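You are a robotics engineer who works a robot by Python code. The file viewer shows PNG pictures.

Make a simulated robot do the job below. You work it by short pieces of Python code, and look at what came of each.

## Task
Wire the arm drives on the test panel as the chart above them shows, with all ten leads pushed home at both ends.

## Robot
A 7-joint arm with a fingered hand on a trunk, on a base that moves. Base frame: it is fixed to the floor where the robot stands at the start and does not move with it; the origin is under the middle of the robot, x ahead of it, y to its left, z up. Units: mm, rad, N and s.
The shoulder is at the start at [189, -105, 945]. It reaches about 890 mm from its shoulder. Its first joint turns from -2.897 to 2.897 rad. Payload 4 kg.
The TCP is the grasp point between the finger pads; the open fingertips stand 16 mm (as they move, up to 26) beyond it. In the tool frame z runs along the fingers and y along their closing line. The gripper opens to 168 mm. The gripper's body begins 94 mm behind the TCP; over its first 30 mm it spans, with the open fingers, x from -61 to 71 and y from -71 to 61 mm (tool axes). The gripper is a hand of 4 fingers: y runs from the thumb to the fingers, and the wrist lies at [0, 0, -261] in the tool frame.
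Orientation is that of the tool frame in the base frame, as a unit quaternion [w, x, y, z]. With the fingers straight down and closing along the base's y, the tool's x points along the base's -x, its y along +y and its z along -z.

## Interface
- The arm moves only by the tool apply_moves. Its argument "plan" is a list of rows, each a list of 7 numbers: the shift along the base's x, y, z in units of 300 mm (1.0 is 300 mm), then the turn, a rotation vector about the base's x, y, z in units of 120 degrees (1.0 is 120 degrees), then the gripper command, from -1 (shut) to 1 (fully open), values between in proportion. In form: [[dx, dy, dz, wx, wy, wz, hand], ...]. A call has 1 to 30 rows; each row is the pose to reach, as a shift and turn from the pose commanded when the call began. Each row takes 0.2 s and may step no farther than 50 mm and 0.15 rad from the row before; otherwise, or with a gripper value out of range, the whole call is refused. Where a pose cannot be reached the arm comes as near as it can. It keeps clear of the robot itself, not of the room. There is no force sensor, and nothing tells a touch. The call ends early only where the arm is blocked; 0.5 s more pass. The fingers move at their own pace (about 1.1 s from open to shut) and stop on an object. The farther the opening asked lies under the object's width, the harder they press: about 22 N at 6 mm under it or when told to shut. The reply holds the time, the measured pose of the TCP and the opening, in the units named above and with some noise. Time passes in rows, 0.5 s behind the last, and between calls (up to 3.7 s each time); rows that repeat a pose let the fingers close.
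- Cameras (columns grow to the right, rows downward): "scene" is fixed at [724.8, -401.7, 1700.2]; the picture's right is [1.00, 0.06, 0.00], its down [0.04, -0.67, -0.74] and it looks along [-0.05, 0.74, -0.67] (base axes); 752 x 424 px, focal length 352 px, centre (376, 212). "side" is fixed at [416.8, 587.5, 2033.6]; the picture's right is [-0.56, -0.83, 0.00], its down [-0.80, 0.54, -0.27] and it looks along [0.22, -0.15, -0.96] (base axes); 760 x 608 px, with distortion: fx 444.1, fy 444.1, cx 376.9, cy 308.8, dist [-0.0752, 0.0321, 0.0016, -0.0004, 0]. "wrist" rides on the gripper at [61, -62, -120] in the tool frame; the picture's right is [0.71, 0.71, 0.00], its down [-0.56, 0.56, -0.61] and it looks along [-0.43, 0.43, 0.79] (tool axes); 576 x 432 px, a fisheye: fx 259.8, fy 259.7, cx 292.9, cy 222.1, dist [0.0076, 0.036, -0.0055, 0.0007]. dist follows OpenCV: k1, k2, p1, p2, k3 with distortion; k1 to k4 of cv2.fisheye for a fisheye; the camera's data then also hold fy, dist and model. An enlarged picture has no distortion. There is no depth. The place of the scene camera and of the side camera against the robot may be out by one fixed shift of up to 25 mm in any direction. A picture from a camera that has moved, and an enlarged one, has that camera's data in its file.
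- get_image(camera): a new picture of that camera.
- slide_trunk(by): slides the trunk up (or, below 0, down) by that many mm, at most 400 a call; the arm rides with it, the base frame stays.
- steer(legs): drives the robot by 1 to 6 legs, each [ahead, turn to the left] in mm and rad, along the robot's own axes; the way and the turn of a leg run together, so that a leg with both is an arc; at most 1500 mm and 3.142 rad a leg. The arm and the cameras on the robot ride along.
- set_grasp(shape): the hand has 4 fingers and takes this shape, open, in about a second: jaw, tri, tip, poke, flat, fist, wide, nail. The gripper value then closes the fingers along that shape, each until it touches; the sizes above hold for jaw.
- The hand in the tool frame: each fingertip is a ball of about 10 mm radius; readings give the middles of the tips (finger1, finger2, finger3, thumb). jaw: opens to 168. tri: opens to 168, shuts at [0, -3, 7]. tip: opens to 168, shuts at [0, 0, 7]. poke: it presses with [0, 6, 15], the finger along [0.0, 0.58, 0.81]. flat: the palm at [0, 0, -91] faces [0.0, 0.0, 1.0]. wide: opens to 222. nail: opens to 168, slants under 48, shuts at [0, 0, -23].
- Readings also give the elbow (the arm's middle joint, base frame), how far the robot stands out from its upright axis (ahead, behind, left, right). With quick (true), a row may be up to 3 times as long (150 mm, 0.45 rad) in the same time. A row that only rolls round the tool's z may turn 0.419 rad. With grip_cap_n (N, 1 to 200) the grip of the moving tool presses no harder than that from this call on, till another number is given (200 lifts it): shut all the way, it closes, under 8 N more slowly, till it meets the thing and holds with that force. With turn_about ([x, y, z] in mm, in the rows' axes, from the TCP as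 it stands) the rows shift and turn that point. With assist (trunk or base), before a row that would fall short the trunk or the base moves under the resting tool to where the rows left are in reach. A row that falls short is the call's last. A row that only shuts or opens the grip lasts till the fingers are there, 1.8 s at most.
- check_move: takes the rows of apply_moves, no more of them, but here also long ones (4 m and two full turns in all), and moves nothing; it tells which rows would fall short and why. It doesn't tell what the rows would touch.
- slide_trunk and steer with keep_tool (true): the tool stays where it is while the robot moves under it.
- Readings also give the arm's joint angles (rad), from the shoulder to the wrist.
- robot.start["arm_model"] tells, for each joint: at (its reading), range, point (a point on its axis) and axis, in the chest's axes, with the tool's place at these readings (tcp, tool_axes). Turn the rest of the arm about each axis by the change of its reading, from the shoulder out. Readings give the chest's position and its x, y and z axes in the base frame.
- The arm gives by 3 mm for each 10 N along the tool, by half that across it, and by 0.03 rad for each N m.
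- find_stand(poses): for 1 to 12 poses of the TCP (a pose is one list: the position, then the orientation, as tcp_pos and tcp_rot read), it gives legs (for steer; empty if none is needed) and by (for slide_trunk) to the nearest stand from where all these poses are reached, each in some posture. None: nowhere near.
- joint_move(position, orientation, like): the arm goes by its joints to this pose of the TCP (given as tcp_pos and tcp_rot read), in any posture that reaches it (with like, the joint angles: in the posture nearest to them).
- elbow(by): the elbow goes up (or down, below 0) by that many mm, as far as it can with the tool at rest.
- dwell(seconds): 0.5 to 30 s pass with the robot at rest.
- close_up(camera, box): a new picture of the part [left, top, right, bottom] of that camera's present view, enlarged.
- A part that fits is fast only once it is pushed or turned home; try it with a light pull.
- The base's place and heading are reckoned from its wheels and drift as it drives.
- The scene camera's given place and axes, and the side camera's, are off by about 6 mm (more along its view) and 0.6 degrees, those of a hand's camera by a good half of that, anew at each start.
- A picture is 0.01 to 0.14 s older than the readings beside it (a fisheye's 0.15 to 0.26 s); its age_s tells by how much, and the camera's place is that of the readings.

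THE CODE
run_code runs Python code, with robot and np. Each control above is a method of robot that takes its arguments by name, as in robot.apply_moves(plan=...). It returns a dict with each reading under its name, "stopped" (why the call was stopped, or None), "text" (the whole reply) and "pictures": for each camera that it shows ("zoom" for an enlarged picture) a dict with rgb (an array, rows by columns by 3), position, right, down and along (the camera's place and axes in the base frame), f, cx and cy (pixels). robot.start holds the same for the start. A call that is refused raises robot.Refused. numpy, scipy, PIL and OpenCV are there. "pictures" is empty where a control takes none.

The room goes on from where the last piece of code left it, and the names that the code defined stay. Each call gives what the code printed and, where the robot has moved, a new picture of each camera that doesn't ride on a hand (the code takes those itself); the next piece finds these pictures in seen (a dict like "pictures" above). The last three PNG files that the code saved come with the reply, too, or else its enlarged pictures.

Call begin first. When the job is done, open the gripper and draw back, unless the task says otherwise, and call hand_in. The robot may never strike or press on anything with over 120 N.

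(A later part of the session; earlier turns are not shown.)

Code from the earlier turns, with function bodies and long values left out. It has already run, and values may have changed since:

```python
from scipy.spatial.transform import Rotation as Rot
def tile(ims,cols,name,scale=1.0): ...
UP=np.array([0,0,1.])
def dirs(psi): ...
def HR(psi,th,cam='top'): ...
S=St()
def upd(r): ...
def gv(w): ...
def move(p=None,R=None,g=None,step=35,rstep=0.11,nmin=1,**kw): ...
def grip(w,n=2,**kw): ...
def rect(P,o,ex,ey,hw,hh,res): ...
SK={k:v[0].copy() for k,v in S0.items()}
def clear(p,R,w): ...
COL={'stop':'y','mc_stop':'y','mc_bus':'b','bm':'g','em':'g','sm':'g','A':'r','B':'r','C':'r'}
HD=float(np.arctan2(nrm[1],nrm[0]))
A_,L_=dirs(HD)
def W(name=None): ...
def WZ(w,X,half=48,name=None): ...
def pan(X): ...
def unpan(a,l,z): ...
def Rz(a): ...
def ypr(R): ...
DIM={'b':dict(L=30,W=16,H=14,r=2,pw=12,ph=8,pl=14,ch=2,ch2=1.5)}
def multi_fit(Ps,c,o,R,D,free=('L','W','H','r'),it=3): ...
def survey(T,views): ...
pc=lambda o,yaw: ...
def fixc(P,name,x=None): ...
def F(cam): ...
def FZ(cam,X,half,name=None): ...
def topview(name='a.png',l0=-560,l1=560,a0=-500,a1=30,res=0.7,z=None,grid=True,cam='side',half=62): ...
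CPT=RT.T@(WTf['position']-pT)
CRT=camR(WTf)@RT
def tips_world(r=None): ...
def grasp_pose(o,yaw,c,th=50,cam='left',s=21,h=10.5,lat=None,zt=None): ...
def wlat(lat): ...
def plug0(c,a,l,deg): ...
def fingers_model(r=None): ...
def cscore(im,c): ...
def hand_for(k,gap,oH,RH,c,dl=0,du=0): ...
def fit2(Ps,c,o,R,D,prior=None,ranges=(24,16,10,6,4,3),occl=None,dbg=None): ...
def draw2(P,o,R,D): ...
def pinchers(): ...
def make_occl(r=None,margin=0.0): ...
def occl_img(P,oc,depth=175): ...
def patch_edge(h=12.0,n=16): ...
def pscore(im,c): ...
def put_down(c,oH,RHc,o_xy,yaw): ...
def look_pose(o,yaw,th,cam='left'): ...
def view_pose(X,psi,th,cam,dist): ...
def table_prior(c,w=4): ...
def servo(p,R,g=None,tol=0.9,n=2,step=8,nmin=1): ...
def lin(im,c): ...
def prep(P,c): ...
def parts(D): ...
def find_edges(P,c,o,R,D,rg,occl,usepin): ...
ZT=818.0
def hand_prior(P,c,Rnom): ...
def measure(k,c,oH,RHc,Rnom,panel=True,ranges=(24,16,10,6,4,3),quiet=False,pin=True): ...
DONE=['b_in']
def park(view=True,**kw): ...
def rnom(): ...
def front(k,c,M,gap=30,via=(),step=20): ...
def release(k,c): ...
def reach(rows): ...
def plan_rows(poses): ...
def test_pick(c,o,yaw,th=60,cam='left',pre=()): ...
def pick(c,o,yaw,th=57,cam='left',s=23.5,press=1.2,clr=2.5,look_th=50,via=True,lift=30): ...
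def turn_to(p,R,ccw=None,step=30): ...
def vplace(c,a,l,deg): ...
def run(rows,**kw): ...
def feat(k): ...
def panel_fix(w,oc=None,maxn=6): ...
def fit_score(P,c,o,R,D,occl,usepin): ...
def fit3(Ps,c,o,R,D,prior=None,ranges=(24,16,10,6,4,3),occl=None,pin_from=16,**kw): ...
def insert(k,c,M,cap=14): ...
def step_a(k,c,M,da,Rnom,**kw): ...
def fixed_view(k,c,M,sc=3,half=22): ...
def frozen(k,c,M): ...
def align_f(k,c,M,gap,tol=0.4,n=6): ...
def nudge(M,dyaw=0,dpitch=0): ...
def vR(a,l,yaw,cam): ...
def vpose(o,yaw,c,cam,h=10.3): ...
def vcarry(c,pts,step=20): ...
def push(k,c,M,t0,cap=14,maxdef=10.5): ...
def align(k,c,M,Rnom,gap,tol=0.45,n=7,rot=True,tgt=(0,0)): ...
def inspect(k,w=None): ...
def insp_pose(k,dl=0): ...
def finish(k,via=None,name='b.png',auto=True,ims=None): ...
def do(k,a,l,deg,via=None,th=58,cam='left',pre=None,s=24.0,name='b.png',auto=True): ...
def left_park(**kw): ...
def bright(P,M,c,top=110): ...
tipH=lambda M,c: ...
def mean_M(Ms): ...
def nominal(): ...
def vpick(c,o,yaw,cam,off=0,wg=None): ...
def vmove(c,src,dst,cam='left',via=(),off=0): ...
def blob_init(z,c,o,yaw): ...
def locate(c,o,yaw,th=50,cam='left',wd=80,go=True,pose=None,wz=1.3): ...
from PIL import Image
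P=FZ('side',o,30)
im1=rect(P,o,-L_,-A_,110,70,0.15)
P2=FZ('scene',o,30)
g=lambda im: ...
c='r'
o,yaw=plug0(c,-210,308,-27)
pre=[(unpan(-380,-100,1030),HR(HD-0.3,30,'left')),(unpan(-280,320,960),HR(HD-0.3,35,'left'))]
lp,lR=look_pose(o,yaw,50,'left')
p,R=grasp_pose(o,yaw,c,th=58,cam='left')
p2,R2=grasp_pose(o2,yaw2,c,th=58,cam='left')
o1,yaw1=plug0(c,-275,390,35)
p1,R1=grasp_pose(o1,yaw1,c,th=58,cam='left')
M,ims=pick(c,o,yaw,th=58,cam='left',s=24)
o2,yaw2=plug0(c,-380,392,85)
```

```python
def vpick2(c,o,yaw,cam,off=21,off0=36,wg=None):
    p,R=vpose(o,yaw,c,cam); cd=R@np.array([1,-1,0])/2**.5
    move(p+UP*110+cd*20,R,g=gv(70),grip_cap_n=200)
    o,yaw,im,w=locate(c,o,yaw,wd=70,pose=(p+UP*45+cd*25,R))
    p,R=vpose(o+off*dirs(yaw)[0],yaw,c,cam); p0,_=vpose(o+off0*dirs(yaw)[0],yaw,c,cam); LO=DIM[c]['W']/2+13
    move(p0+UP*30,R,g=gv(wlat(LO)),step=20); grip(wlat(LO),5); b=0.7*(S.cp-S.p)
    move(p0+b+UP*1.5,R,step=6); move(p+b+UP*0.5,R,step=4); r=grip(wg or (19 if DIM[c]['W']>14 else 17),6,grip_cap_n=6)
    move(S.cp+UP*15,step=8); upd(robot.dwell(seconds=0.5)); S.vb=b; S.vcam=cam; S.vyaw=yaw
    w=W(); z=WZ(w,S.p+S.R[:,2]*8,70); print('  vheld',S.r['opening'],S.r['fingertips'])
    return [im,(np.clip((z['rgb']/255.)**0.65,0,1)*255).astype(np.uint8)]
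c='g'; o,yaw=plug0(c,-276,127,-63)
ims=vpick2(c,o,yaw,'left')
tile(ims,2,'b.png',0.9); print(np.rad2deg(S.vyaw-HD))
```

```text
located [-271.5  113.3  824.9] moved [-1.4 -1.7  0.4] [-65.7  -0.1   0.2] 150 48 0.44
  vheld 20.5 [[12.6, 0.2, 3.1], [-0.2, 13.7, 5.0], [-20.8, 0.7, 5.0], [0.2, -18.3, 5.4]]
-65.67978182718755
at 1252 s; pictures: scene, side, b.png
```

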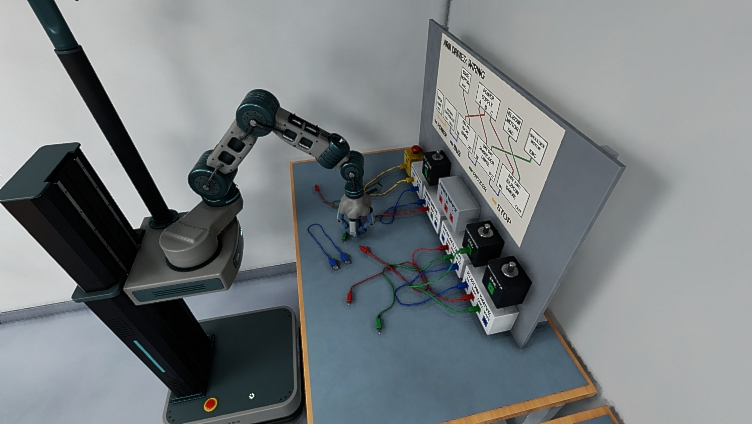

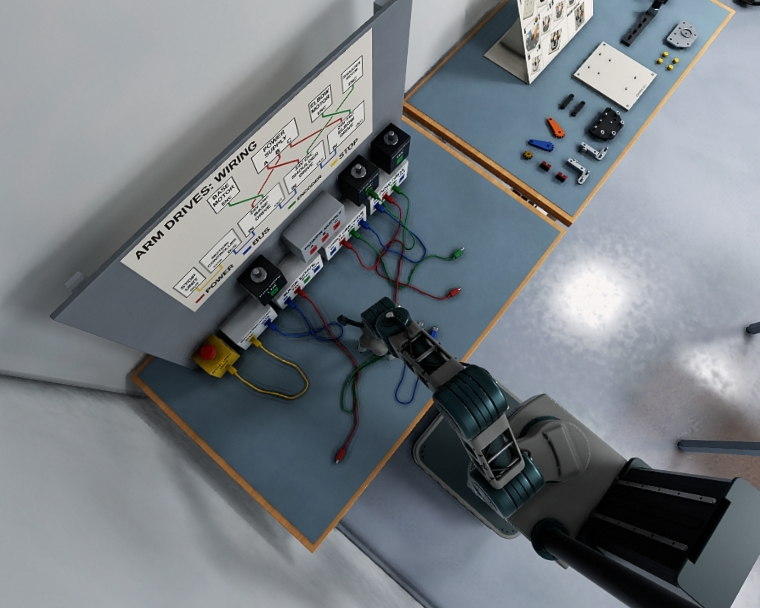

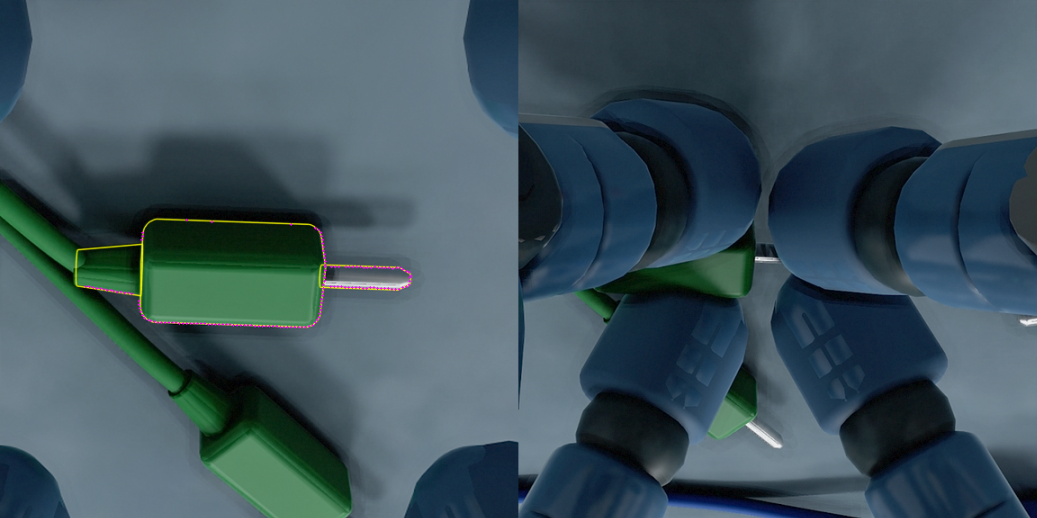

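```python
off=21; sh=lambda a,l,deg:(a+off*np.cos(np.deg2rad(deg)),l+off*np.sin(np.deg2rad(deg)))
vcarry('g',[sh(a,l,d)+(h,d) for a,l,h,d in [(-215,150,35,-45),(-160,230,45,-15),(-160,330,45,15)]],step=15)
w=W(); z=WZ(w,S.p+S.R[:,2]*8,70); ims=[g(z['rgb'])]; print(S.r['fingertips'])
vcarry('g',[sh(a,l,d)+(h,d) for a,l,h,d in [(-210,430,35,45)]],step=15)
vplace('g',*sh(-262,478,65),65)
move(S.cp+UP*100,step=30)
move(unpan(-330,60,1020),HR(HD+0.3,0,'left'),g=gv(60))
topview('a.png',l0=50,l1=600,a0=-500,a1=-50,res=0.5)
```

```text
[[12.6, 0.2, 3.1], [0.2, 14.2, 4.1], [-20.8, 0.7, 5.0], [0.2, -18.3, 5.4]]
at 1271 s; pictures: scene, side, a.png
```

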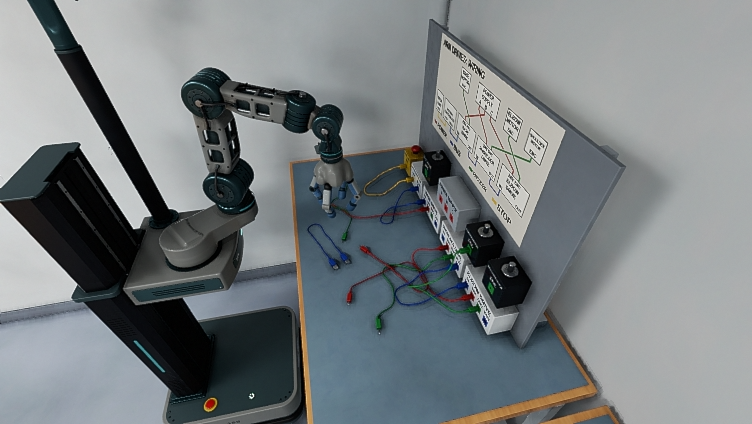

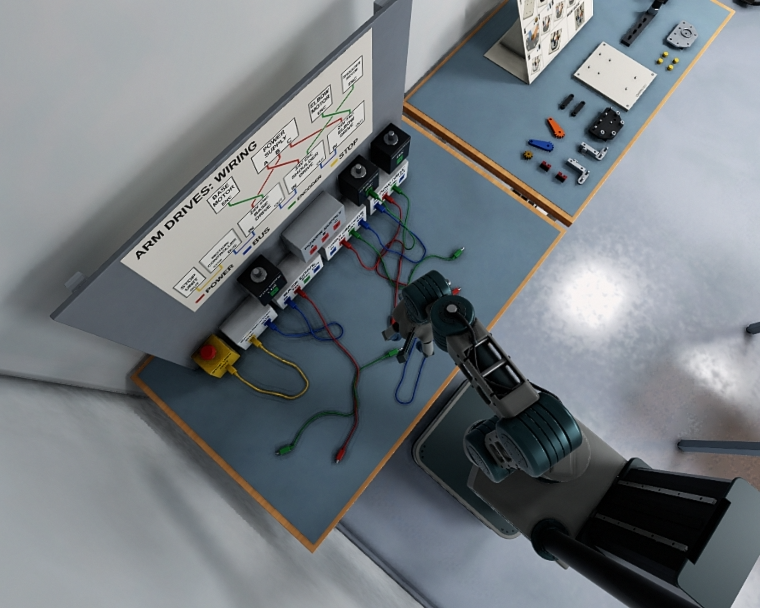

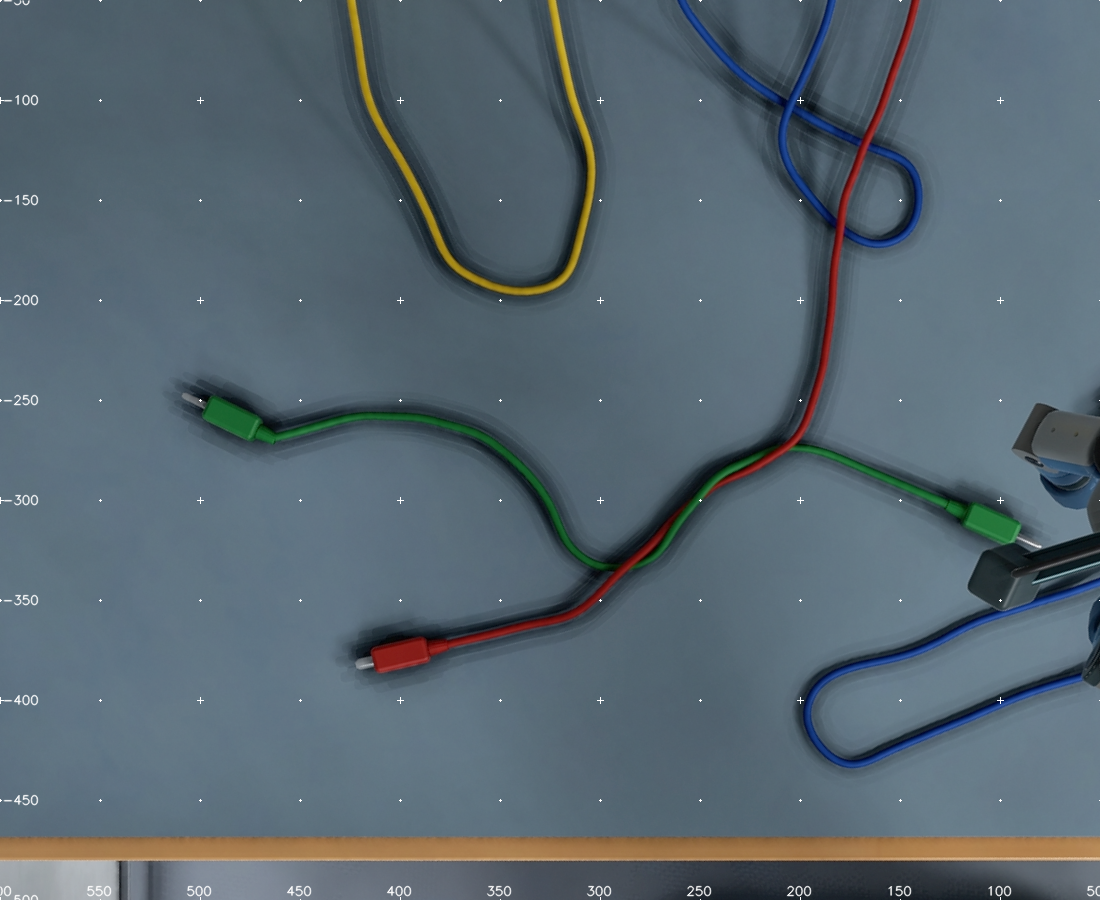

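```python
move(unpan(-370,380,1000),HR(HD+np.deg2rad(95),0,'left'))
res,ims=vmove('r',(-378,400,100),(-138,258,0),via=[(-330,400,60,75),(-240,385,70,45),(-165,320,55,20)])
move(S.cp+UP*100,step=30)
move(unpan(-330,20,1020),HR(HD+0.3,0,'left'),g=gv(60))
topview('a.png',l0=50,l1=600,a0=-500,a1=-50,res=0.5)
```

```text
located [-380.1  412.6  823.9] moved [ 0.6 -1.  -0.6] [103.   -0.   -0.4] 203 38 0.29
  vheld 23.4 [[21.0, 1.4, 6.4], [-0.1, 19.5, 6.4], [-18.9, -0.2, 6.5], [-0.1, -20.3, 6.5]]
at 1298 s; pictures: scene, side, a.png
```

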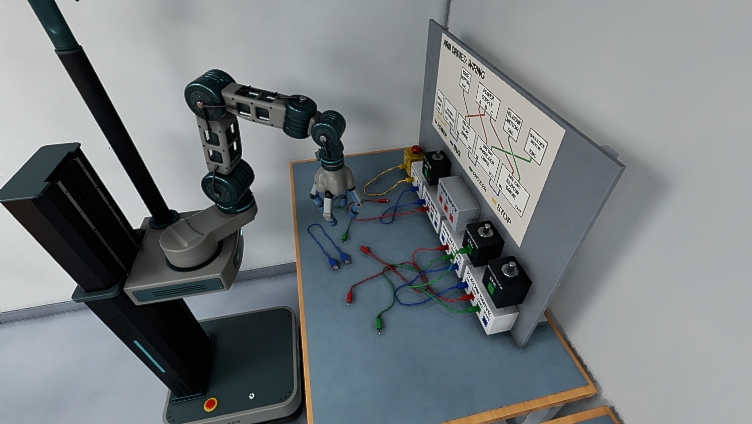

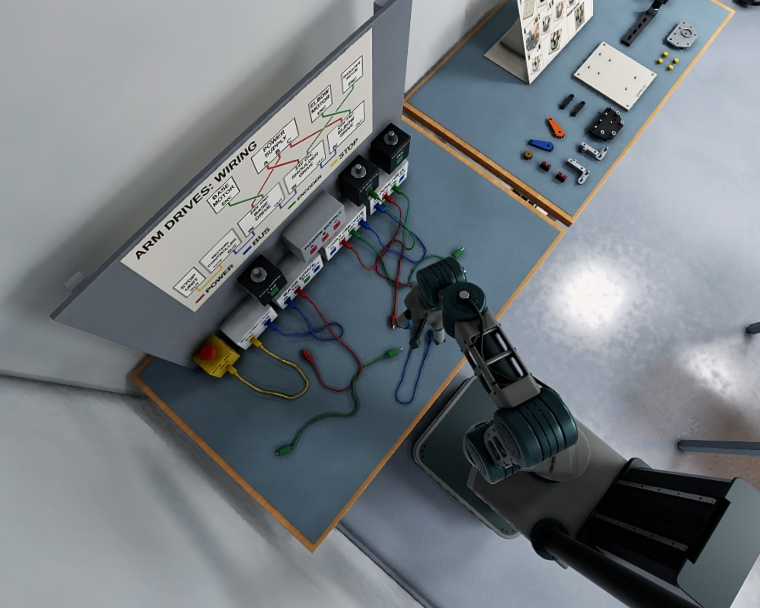

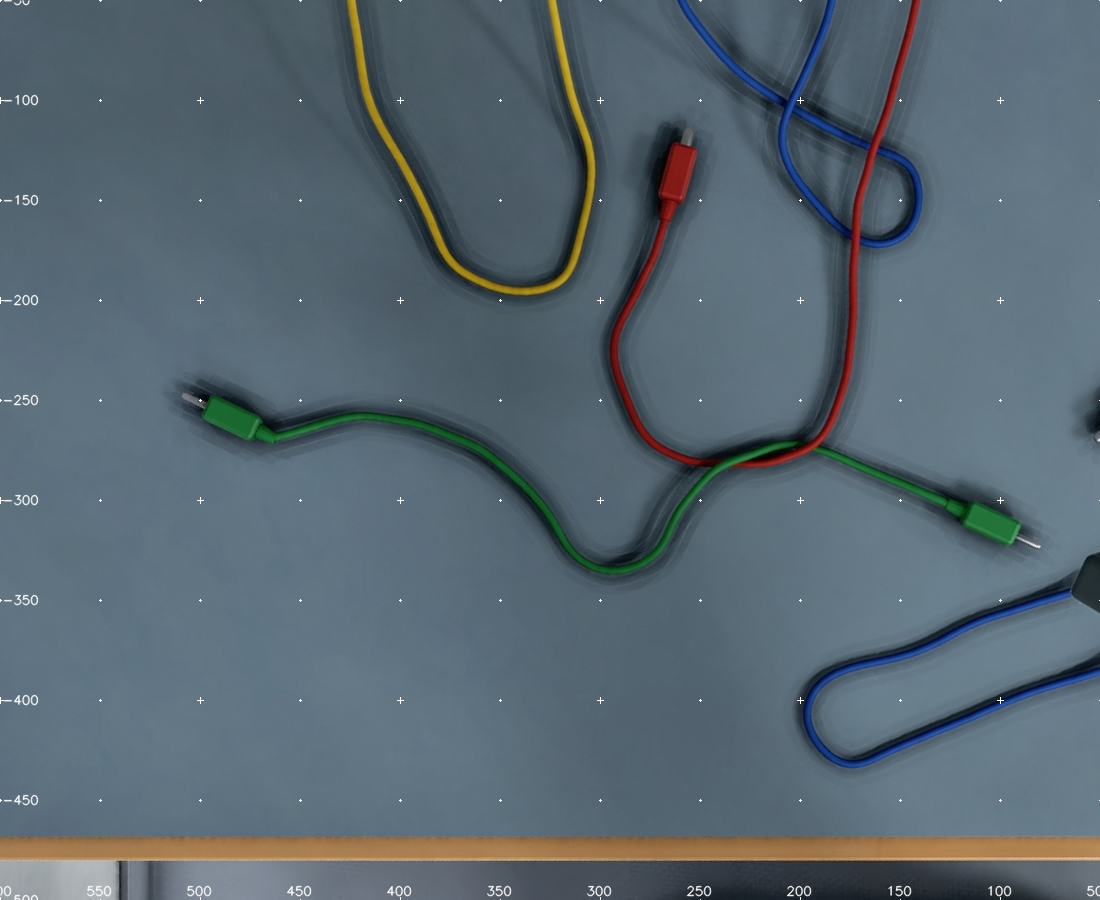

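```python
via=[(unpan(-240,440,950),HR(HD+np.deg2rad(45),58,'left')),(unpan(-215,350,1030),HR(HD+np.deg2rad(20),58,'left')),(unpan(-170,220,1040),HR(HD-np.deg2rad(5),58,'left')),(unpan(-115,120,970),HR(HD-np.deg2rad(5),58,'left')),(unpan(-80,105,910),HR(HD,58,'left'))]
pre=[(unpan(-330,400,980),HR(HD+np.deg2rad(50),35,'left'))]
o,yaw=plug0('g',-259,484,65); lp,lR=look_pose(o,yaw,50,'left'); p,R=grasp_pose(o,yaw,'g',th=58,cam='left')
t=reach(plan_rows(pre+[(lp,lR),(p,R)]+via)); print(t[:300])
if 'every row' in t:
    ok=do('b_enc',-259,484,65,via=via,pre=pre,s=25.5); print(ok,DONE)
```

```text
every row is in reach
every row is in reach [ -2.5 218.1] [ 31.1 237.2]
located [-251.7  497.4  824.2] moved [ 1.1  1.  -0.3] [65.   0.1 -0.1] 152 18 0.31
located [-251.5  497.   824.7] moved [ 0.3 -0.3  0.2] [64.9  0.3 -0. ] 64 8 0.34
  corr [-0.5 -1.2 -0.6]
  down [12.8 13.2] [0.5 0.9 3.5]
  held: pinch [-23.1   0.1   2.9] ypr in hand [ 3. -1.  1.] 100 23 0.49 23.1 [[15.8, 0.4, 3.8], [-0.7, 17.4, 4.4], [-20.0, -0.4, 6.3], [0.5, -20.3, 6.3]]
tip [-16.46   3.55  -0.18] gap 30.4 ypr [ 2.2 -0.9  1.4] pinch [-23.2   0.1   3. ] n91/17 r0.37 t-c [2.4 2.4 0.2] fcl 33.5 op 23.0 | pan n250 sd0.17 rms0.31
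aligned [-7.8  0.5  0.3] ypr [ 0.7 -0.7  0.7] pinch [-23.4   0.    3. ] 88 24 0.3 it 2
aligned [-2.5  0.5 -0.1] ypr [ 0.4 -0.7  1.1] pinch [-23.4   0.    2.9] 80 24 0.32 it 5
[gap 13.3 df -0.1 s -23.4 fc 16] [gap 9.4 df 1.0 s -25.3 fc 21] [gap 7.5 df 1.3 s -25.0 fc 18] [gap 7.0 df 2.3 s -23.5 fc 15] [gap 6.2 df 4.1 s -23.1 fc 15] [gap 5.2 df 4.9 s -22.9 fc 12] [gap 2.7 df 4.4 s -22.9 fc 11] [gap 1.3 df 4.8 s -22.8 fc 10] [gap 1.2 df 6.4 s -22.5 fc 9] [gap 1.6 df 8.1 s -21.8 fc 8] [gap 1.5 df -0.8 s -22.9 fc 9] 
  pull 0.8 gap 1.6 -> 1.5
b_enc True
True ['b_in', 'mc_bus', 'mc_stop', 'stop', 'e_24', 'e_in', 's_out', 'e_enc', 'em', 's_enc', 's_24', 'b_24', 'b_enc']
at 1350 s; pictures: scene, side, b.png
```

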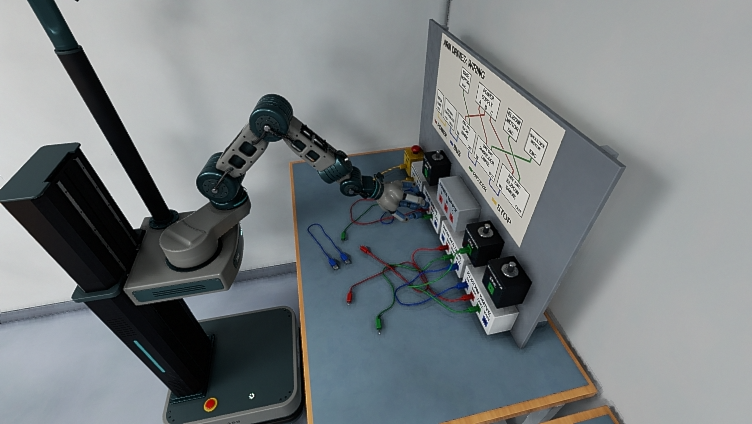

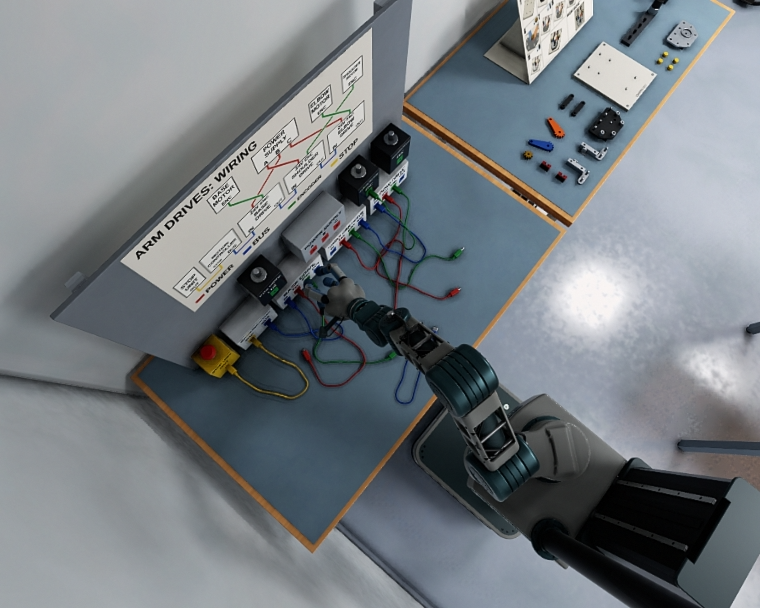

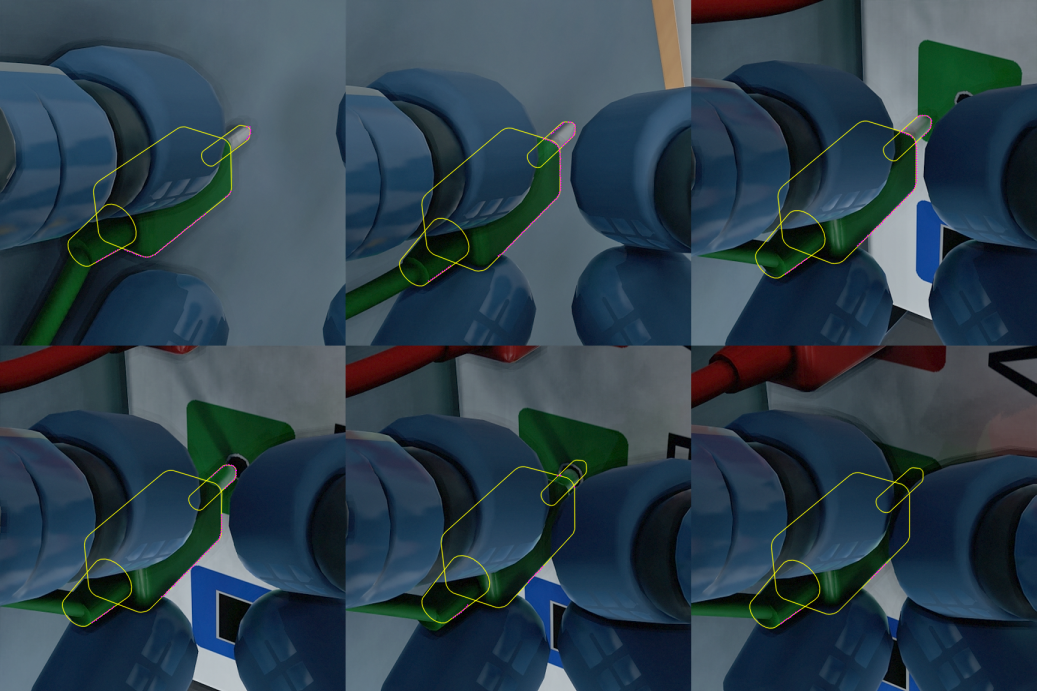

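```python
print(CPT,CRT)
def insp_pose2(k,th=38,psi=0,d=262,dl=0,cam='left'):
    R=HR(HD+np.deg2rad(psi),th,cam); X=SK[k]-14*A_+dl*L_; return X-R@(CPT+CRT[2]*d),R
for th,psi,d,cam in [(38,0,225,'left'),(38,0,262,'left'),(20,0,262,'left'),(10,0,262,'left'),(30,-20,250,'left'),(0,0,230,'top'),(0,0,262,'rear'),(20,0,262,'top'),(35,0,240,'top'),(45,0,220,'top')]:
    p,R=insp_pose2('b_enc',th,psi,d,0,cam); C=p+R@CPT
    print(th,psi,d,cam,pan(p).round(0),'cam',pan(C).round(0),np.round(clear(p,R,40),1),np.round(clear(p,R,100),1))
Image.fromarray(np.zeros((8,8,3),np.uint8)).save('z.png')
```

```text
[  58.04  -64.06 -120.22] [[ 0.71  0.71  0.  ]
 [-0.56  0.56 -0.61]
 [-0.44  0.43  0.79]]
38 0 225 left [-46. 157. 908.] cam [-123.  243. 1000.] [61.3 14.5] [48.3 -2.2]
38 0 262 left [-63. 180. 931.] cam [-141.  266. 1023.] [84.4 32.4] [71.3 15.7]
20 0 262 left [-39. 180. 943.] cam [ -84.  266. 1054.] [100.9   3.1] [ 93.6 -13.2]
10 0 262 left [-24. 180. 946.] cam [ -49.  266. 1063.] [107.2 -20.7] [103.6 -28.7]
30 -20 250 left [-23. 180. 929.] cam [ -54.  283. 1031.] [ 84.2 -15.9] [ 73.6 -39.1]
0 0 230 top [ 41. 100. 921.] cam [ 127.  105. 1041.] [  86.1 -154.4] [  86.1 -154.4]
0 0 262 rear [-89. 110. 946.] cam [-175.  106. 1067.] [111.3  28.7] [111.3  28.7]
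20 0 262 top [ 27. 100. 967.] cam [  67.  104. 1109.] [124.8 -90.6] [117.6 -90.6]
35 0 240 top [ -3. 100. 952.] cam [  -2.  105. 1100.] [105.7 -27.9] [ 93.5 -45.3]
45 0 220 top [-17. 100. 932.] cam [ -41.  105. 1078.] [ 84.2 -12.9] [ 69.2 -27.9]
at 1350 s; pictures: z.png
```

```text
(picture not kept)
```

```python
ims=[]
move(S.cp-15*A_+UP*20,g=gv(40))
for k in ['b_enc','b_24','b_in','mc_bus','mc_stop','stop']:
    p,R=insp_pose2(k); move(p,R,g=gv(40)); upd(robot.dwell(seconds=0.6)); im,w=inspect(k); ims.append(g(im))
tile(ims,3,'b.png',1.0)
```

```text
b_enc gap -6.58 lat -0.04 up -0.01 [ 1.2 -0.1  1.1] 65 0.53 pan 235 0.2
b_24 gap -6.49 lat -0.07 up 0.01 [ 0.1  1.  -1.7] 64 0.61 pan 272 0.17
b_in gap -5.47 lat 0.01 up -0.07 [ 0.2  0.7 -0.2] 69 0.64 pan 198 0.23
mc_bus gap -5.45 lat 0.05 up -0.09 [0.8 0.1 0.3] 67 0.68 pan 105 0.43
mc_stop gap -5.58 lat 0.00 up -0.08 [0.6 0.7 0. ] 75 0.58 pan 70 0.57
stop gap -0.11 lat 0.02 up -0.02 [-0.2  0.1 -3.1] 12 0.48 pan 0 0.9
at 1361 s; pictures: scene, side, b.png
```

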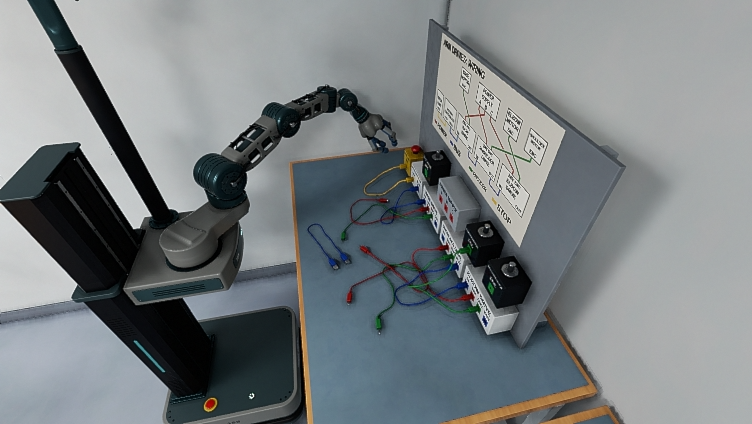

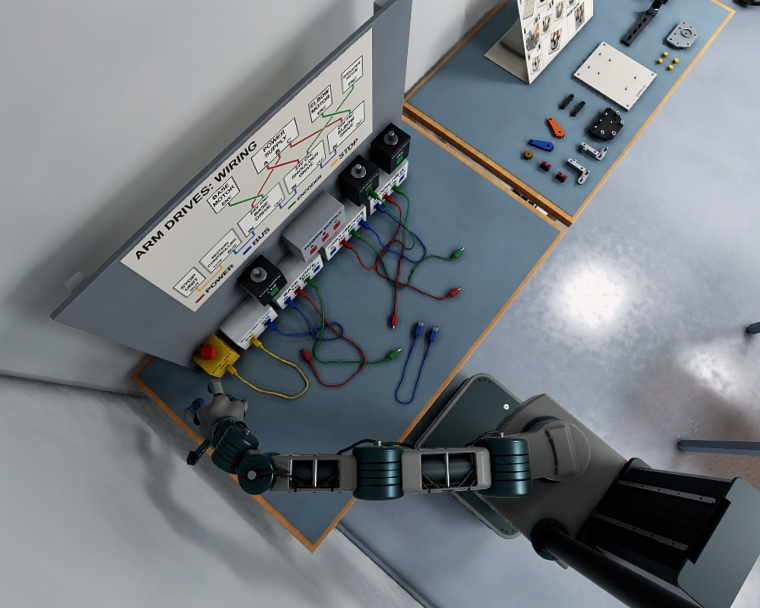

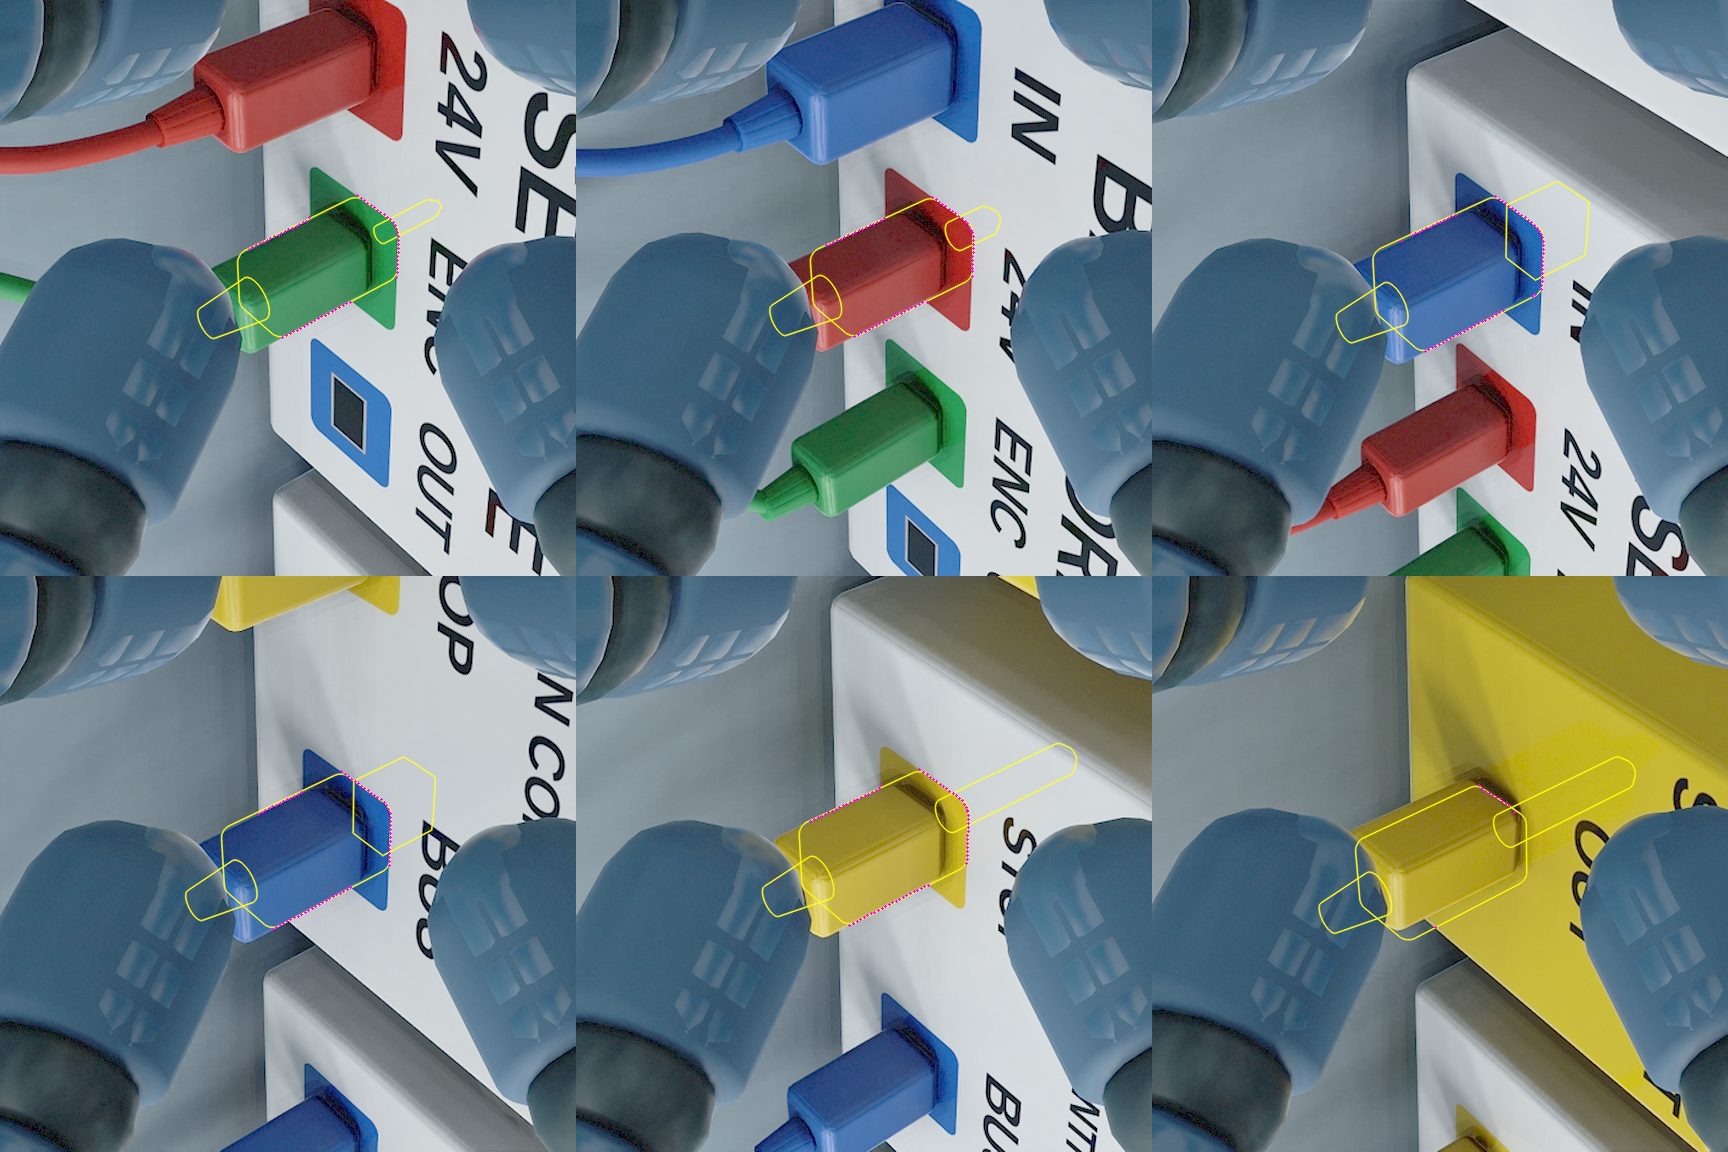

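```python
def inspect2(k,w=None,g0=0.8):
    c=COL[k]; w=W() if w is None else w; z=WZ(w,SK[k]-14*A_); x,info,sd,rms,tr=panel_fix(w,make_occl(margin=2.5)); sk=tr(SK[k],x)
    def pr(oo,RR):
        d=oo-sk; e=Rot.from_matrix(Rz(HD).T@RR).as_rotvec(); return np.r_[d@L_/0.3,d[2]/0.3,e[0]/(0.05 if c=='b' else 0.3),e[1]/0.03,e[2]/0.03]
    o1,R1,q=fit3([z],c,sk-g0*A_,Rz(HD),DIM[c],prior=pr,occl=make_occl(margin=2.5),pin_from=0,ranges=(12,8,6,4,3))
    print(k,'gap %.2f'%((sk-o1)@A_),'lat %.2f up %.2f'%((o1-sk)@L_,(o1-sk)[2]),ypr(Rz(-HD)@R1).round(1),q['n'],q['rms'],'pan',sum(info.values()),sd.max().round(2))
    return g(draw2(z,o1,R1,DIM[c])),z
ims=[]
for k in ['stop','mc_stop','mc_bus','b_in','b_24','b_enc']:
    p,R=insp_pose2(k,d=270,dl=0); move(p,R,g=gv(90)); upd(robot.dwell(seconds=0.6)); im,w=inspect2(k); ims.append(im)
print(np.round(clear(p,R,90),1))
tile(ims,3,'b.png',1.0)
```

```text
stop gap -1.13 lat 0.18 up -0.23 [-2.2  1.2 -2.7] 64 0.59 pan 0 0.9
mc_stop gap 0.16 lat 0.06 up -0.11 [  0.5   0.2 -10.4] 87 0.47 pan 70 0.58
mc_bus gap 0.23 lat -0.14 up 0.01 [ 1.  -0.1  1.3] 90 0.78 pan 75 0.51
b_in gap -0.27 lat -0.09 up -0.04 [0.4 0.4 1.1] 89 0.76 pan 176 0.21
b_24 gap 0.61 lat 0.11 up -0.14 [ -0.3   0.6 -11.2] 85 0.35 pan 207 0.2
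b_enc gap 0.02 lat -0.10 up 0.07 [ 0.7 -0.4  7.7] 85 0.4 pan 233 0.21
[78.5 22.3]
at 1370 s; pictures: scene, side, b.png
```

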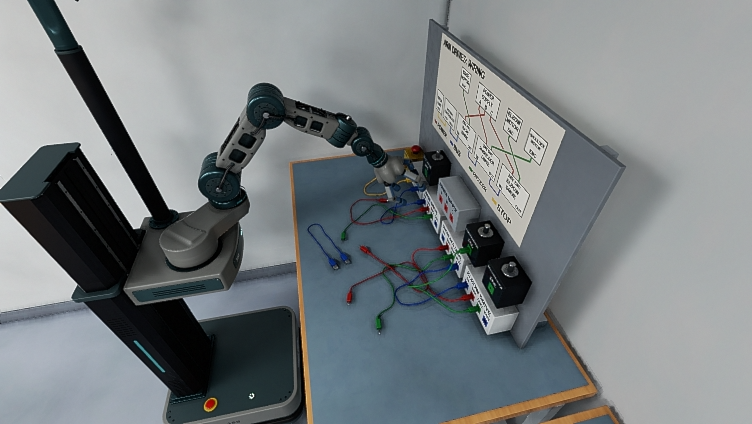

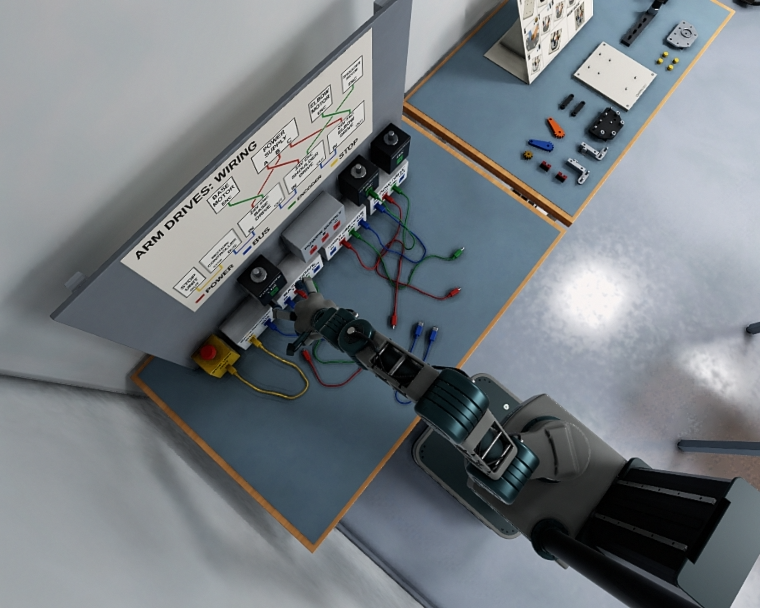

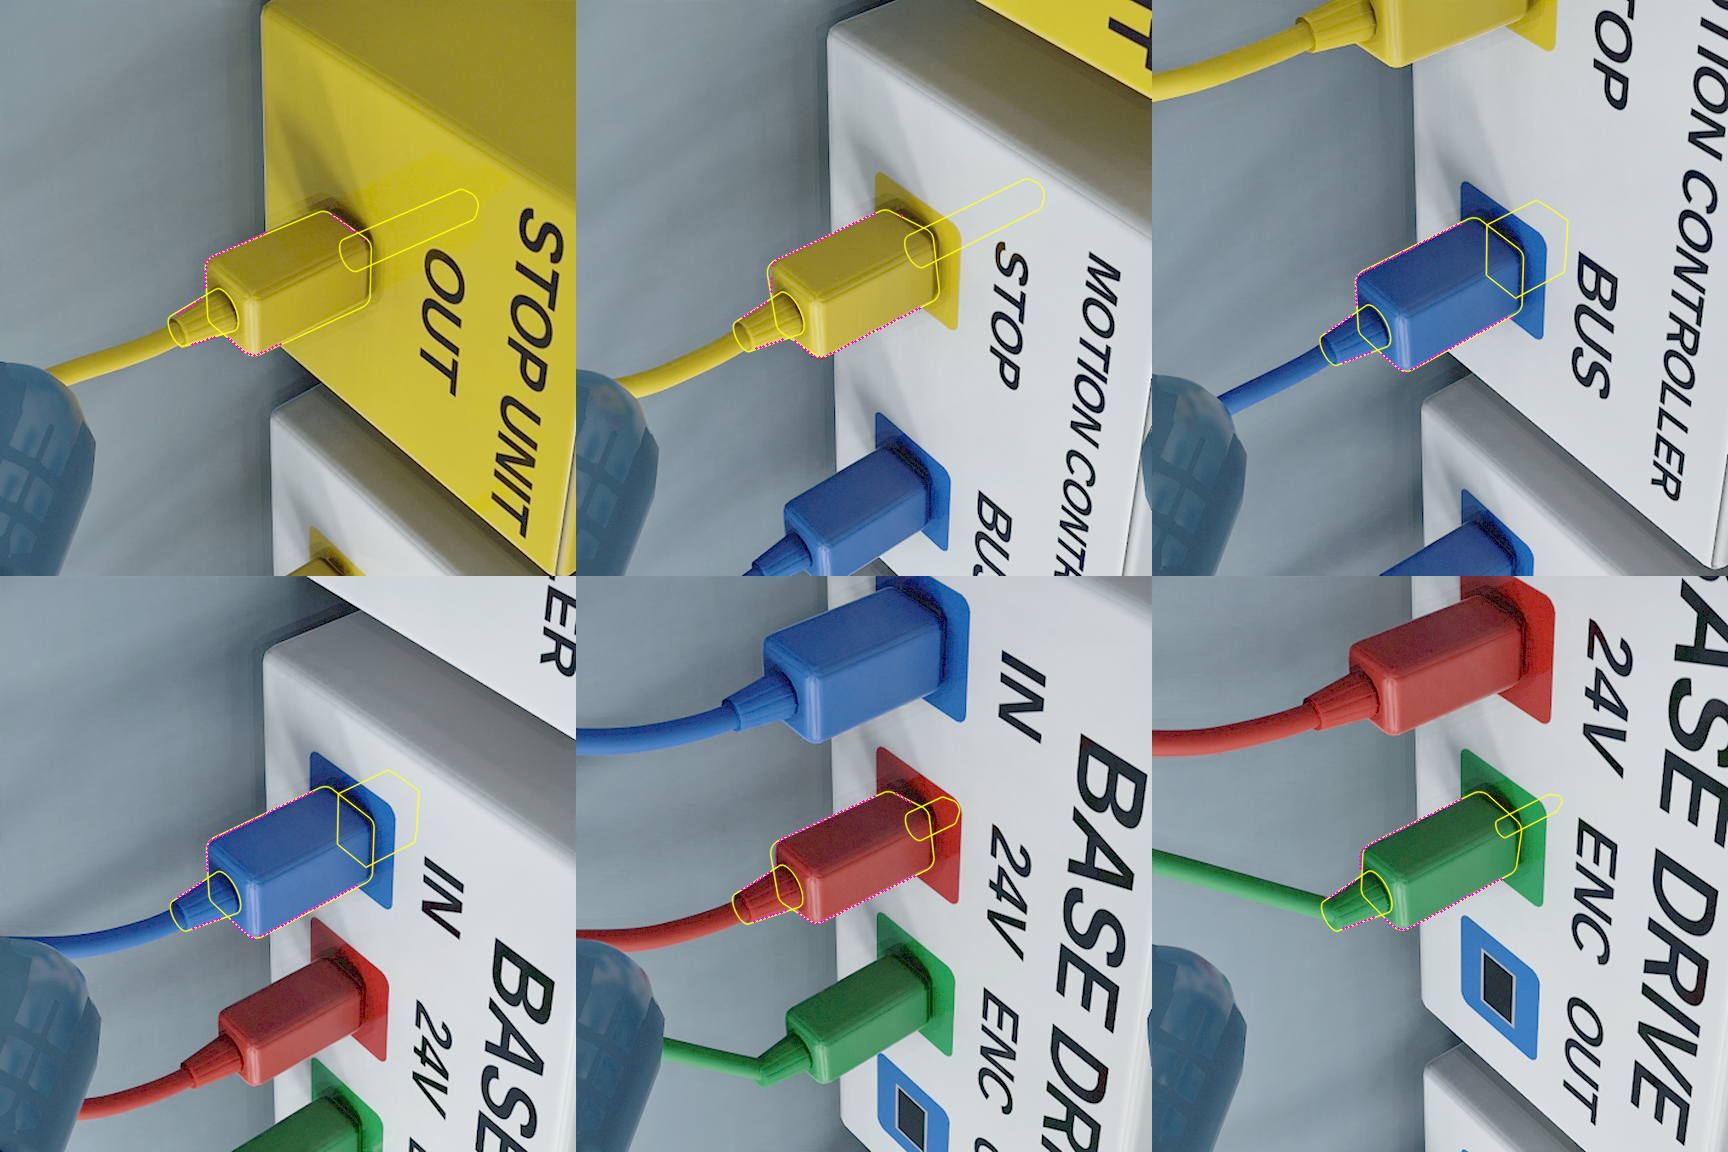

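```python
move(S.cp-80*A_+30*UP,g=gv(40)); park(l0=-300,l1=450,res=0.5)
```

```text
at 1376 s; pictures: scene, side, a.png
```

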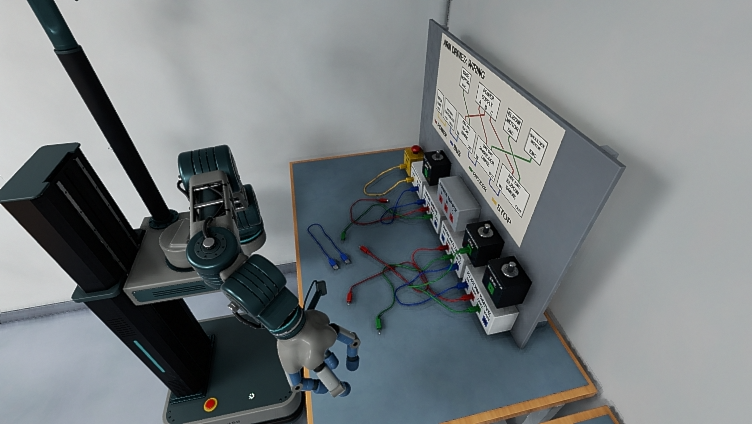

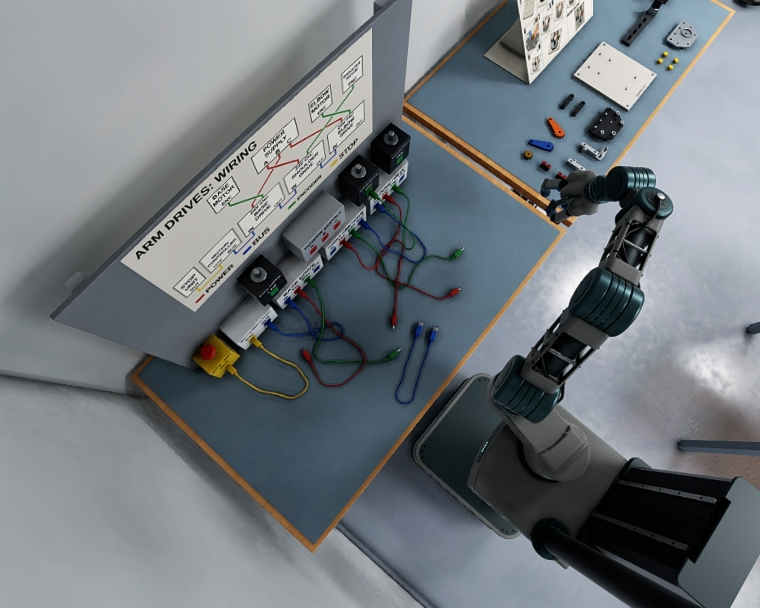

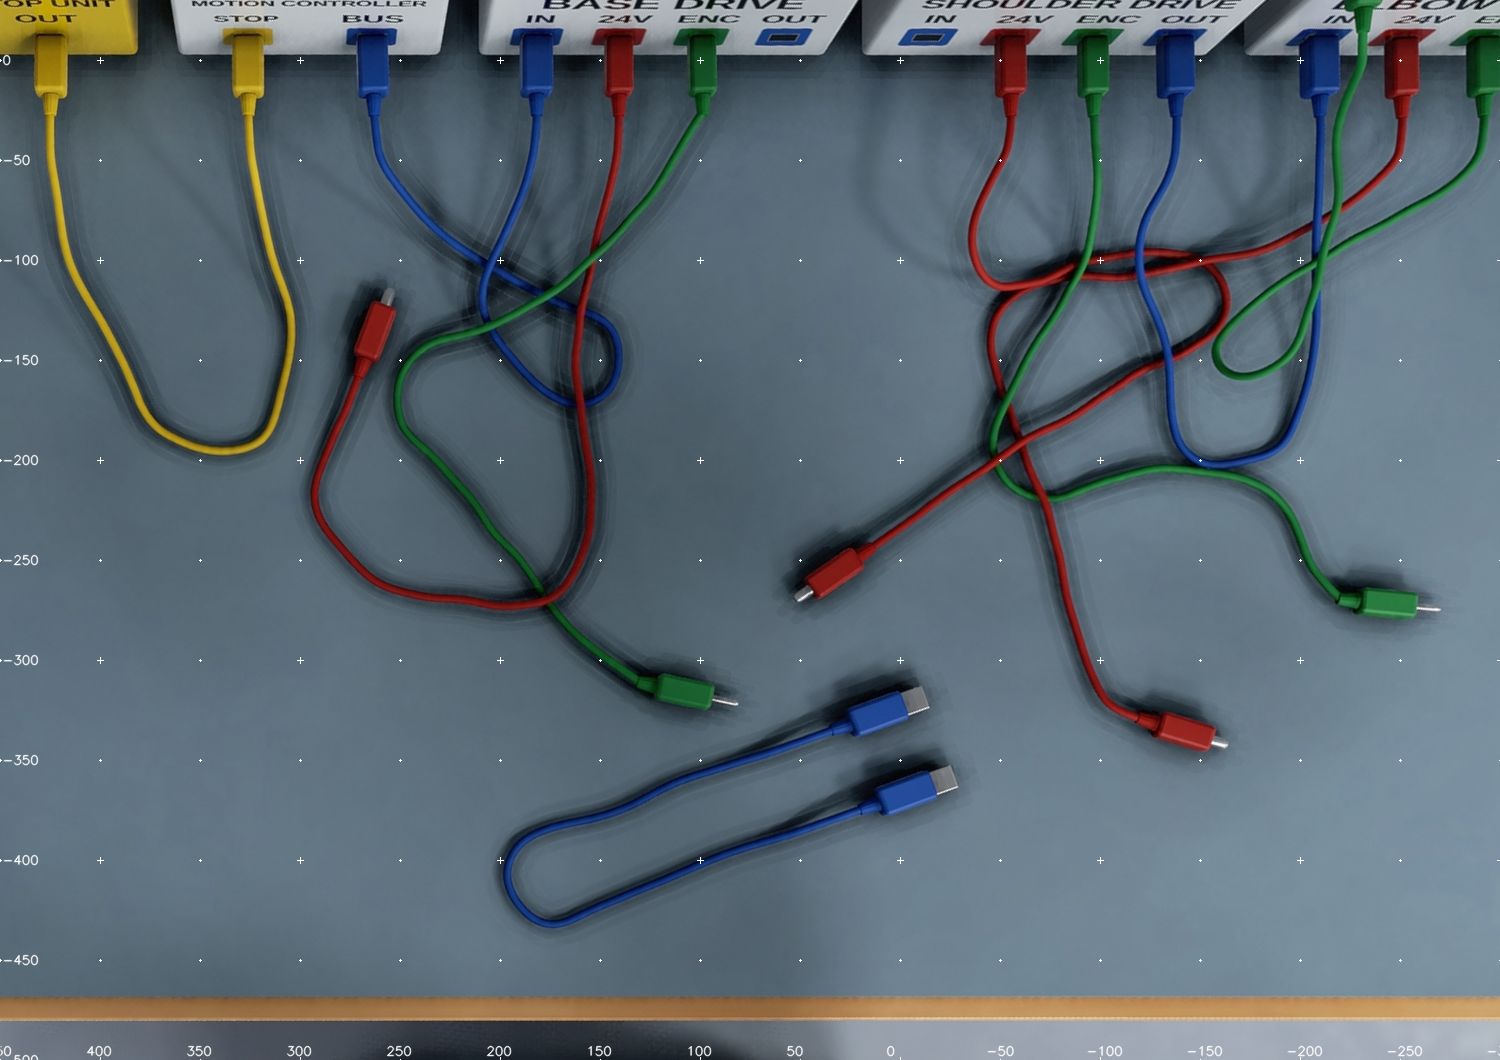

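```python
src=(-316,108,-100); via=[(-355,135,30,-140),(-368,195,35,-200),(-350,245,30,-250)]; dst=(-322,272,-280)
ps=[(unpan(-380,-100,1030),HR(HD+0.3,10,'left')),(unpan(-330,100,1000),HR(HD+np.deg2rad(-100),0,'right'))]
chk=list(ps)
for a,l,h,d in [src[:2]+(0,src[2])]+via+[dst[:2]+(0,dst[2])]:
    chk.append((unpan(a,l,ZT+17+h),HR(HD+np.deg2rad(d),0,'right')))
t=reach(plan_rows(chk)); print(t[:300])
if 'every row' in t:
    for v in ps: move(*v,g=gv(60))
    res,ims=vmove('g',src,dst,cam='right',via=via)
    move(S.cp+UP*110,step=30)
    move(unpan(-330,-60,1020),HR(HD-0.6,20,'left'),g=gv(60))
    topview('a.png',l0=-50,l1=450,a0=-500,a1=-50,res=0.5)
```

```text
every row is in reach
located [-318.3   94.3  824.1] moved [ 0.1  0.1 -0.4] [-102.3    0.     0.4] 199 36 0.34
  vheld 25.6 [[20.4, 0.0, 6.4], [0.2, 19.1, 5.9], [-20.4, 0.2, 6.0], [0.5, -19.7, 5.8]]
at 1407 s; pictures: scene, side, a.png
```

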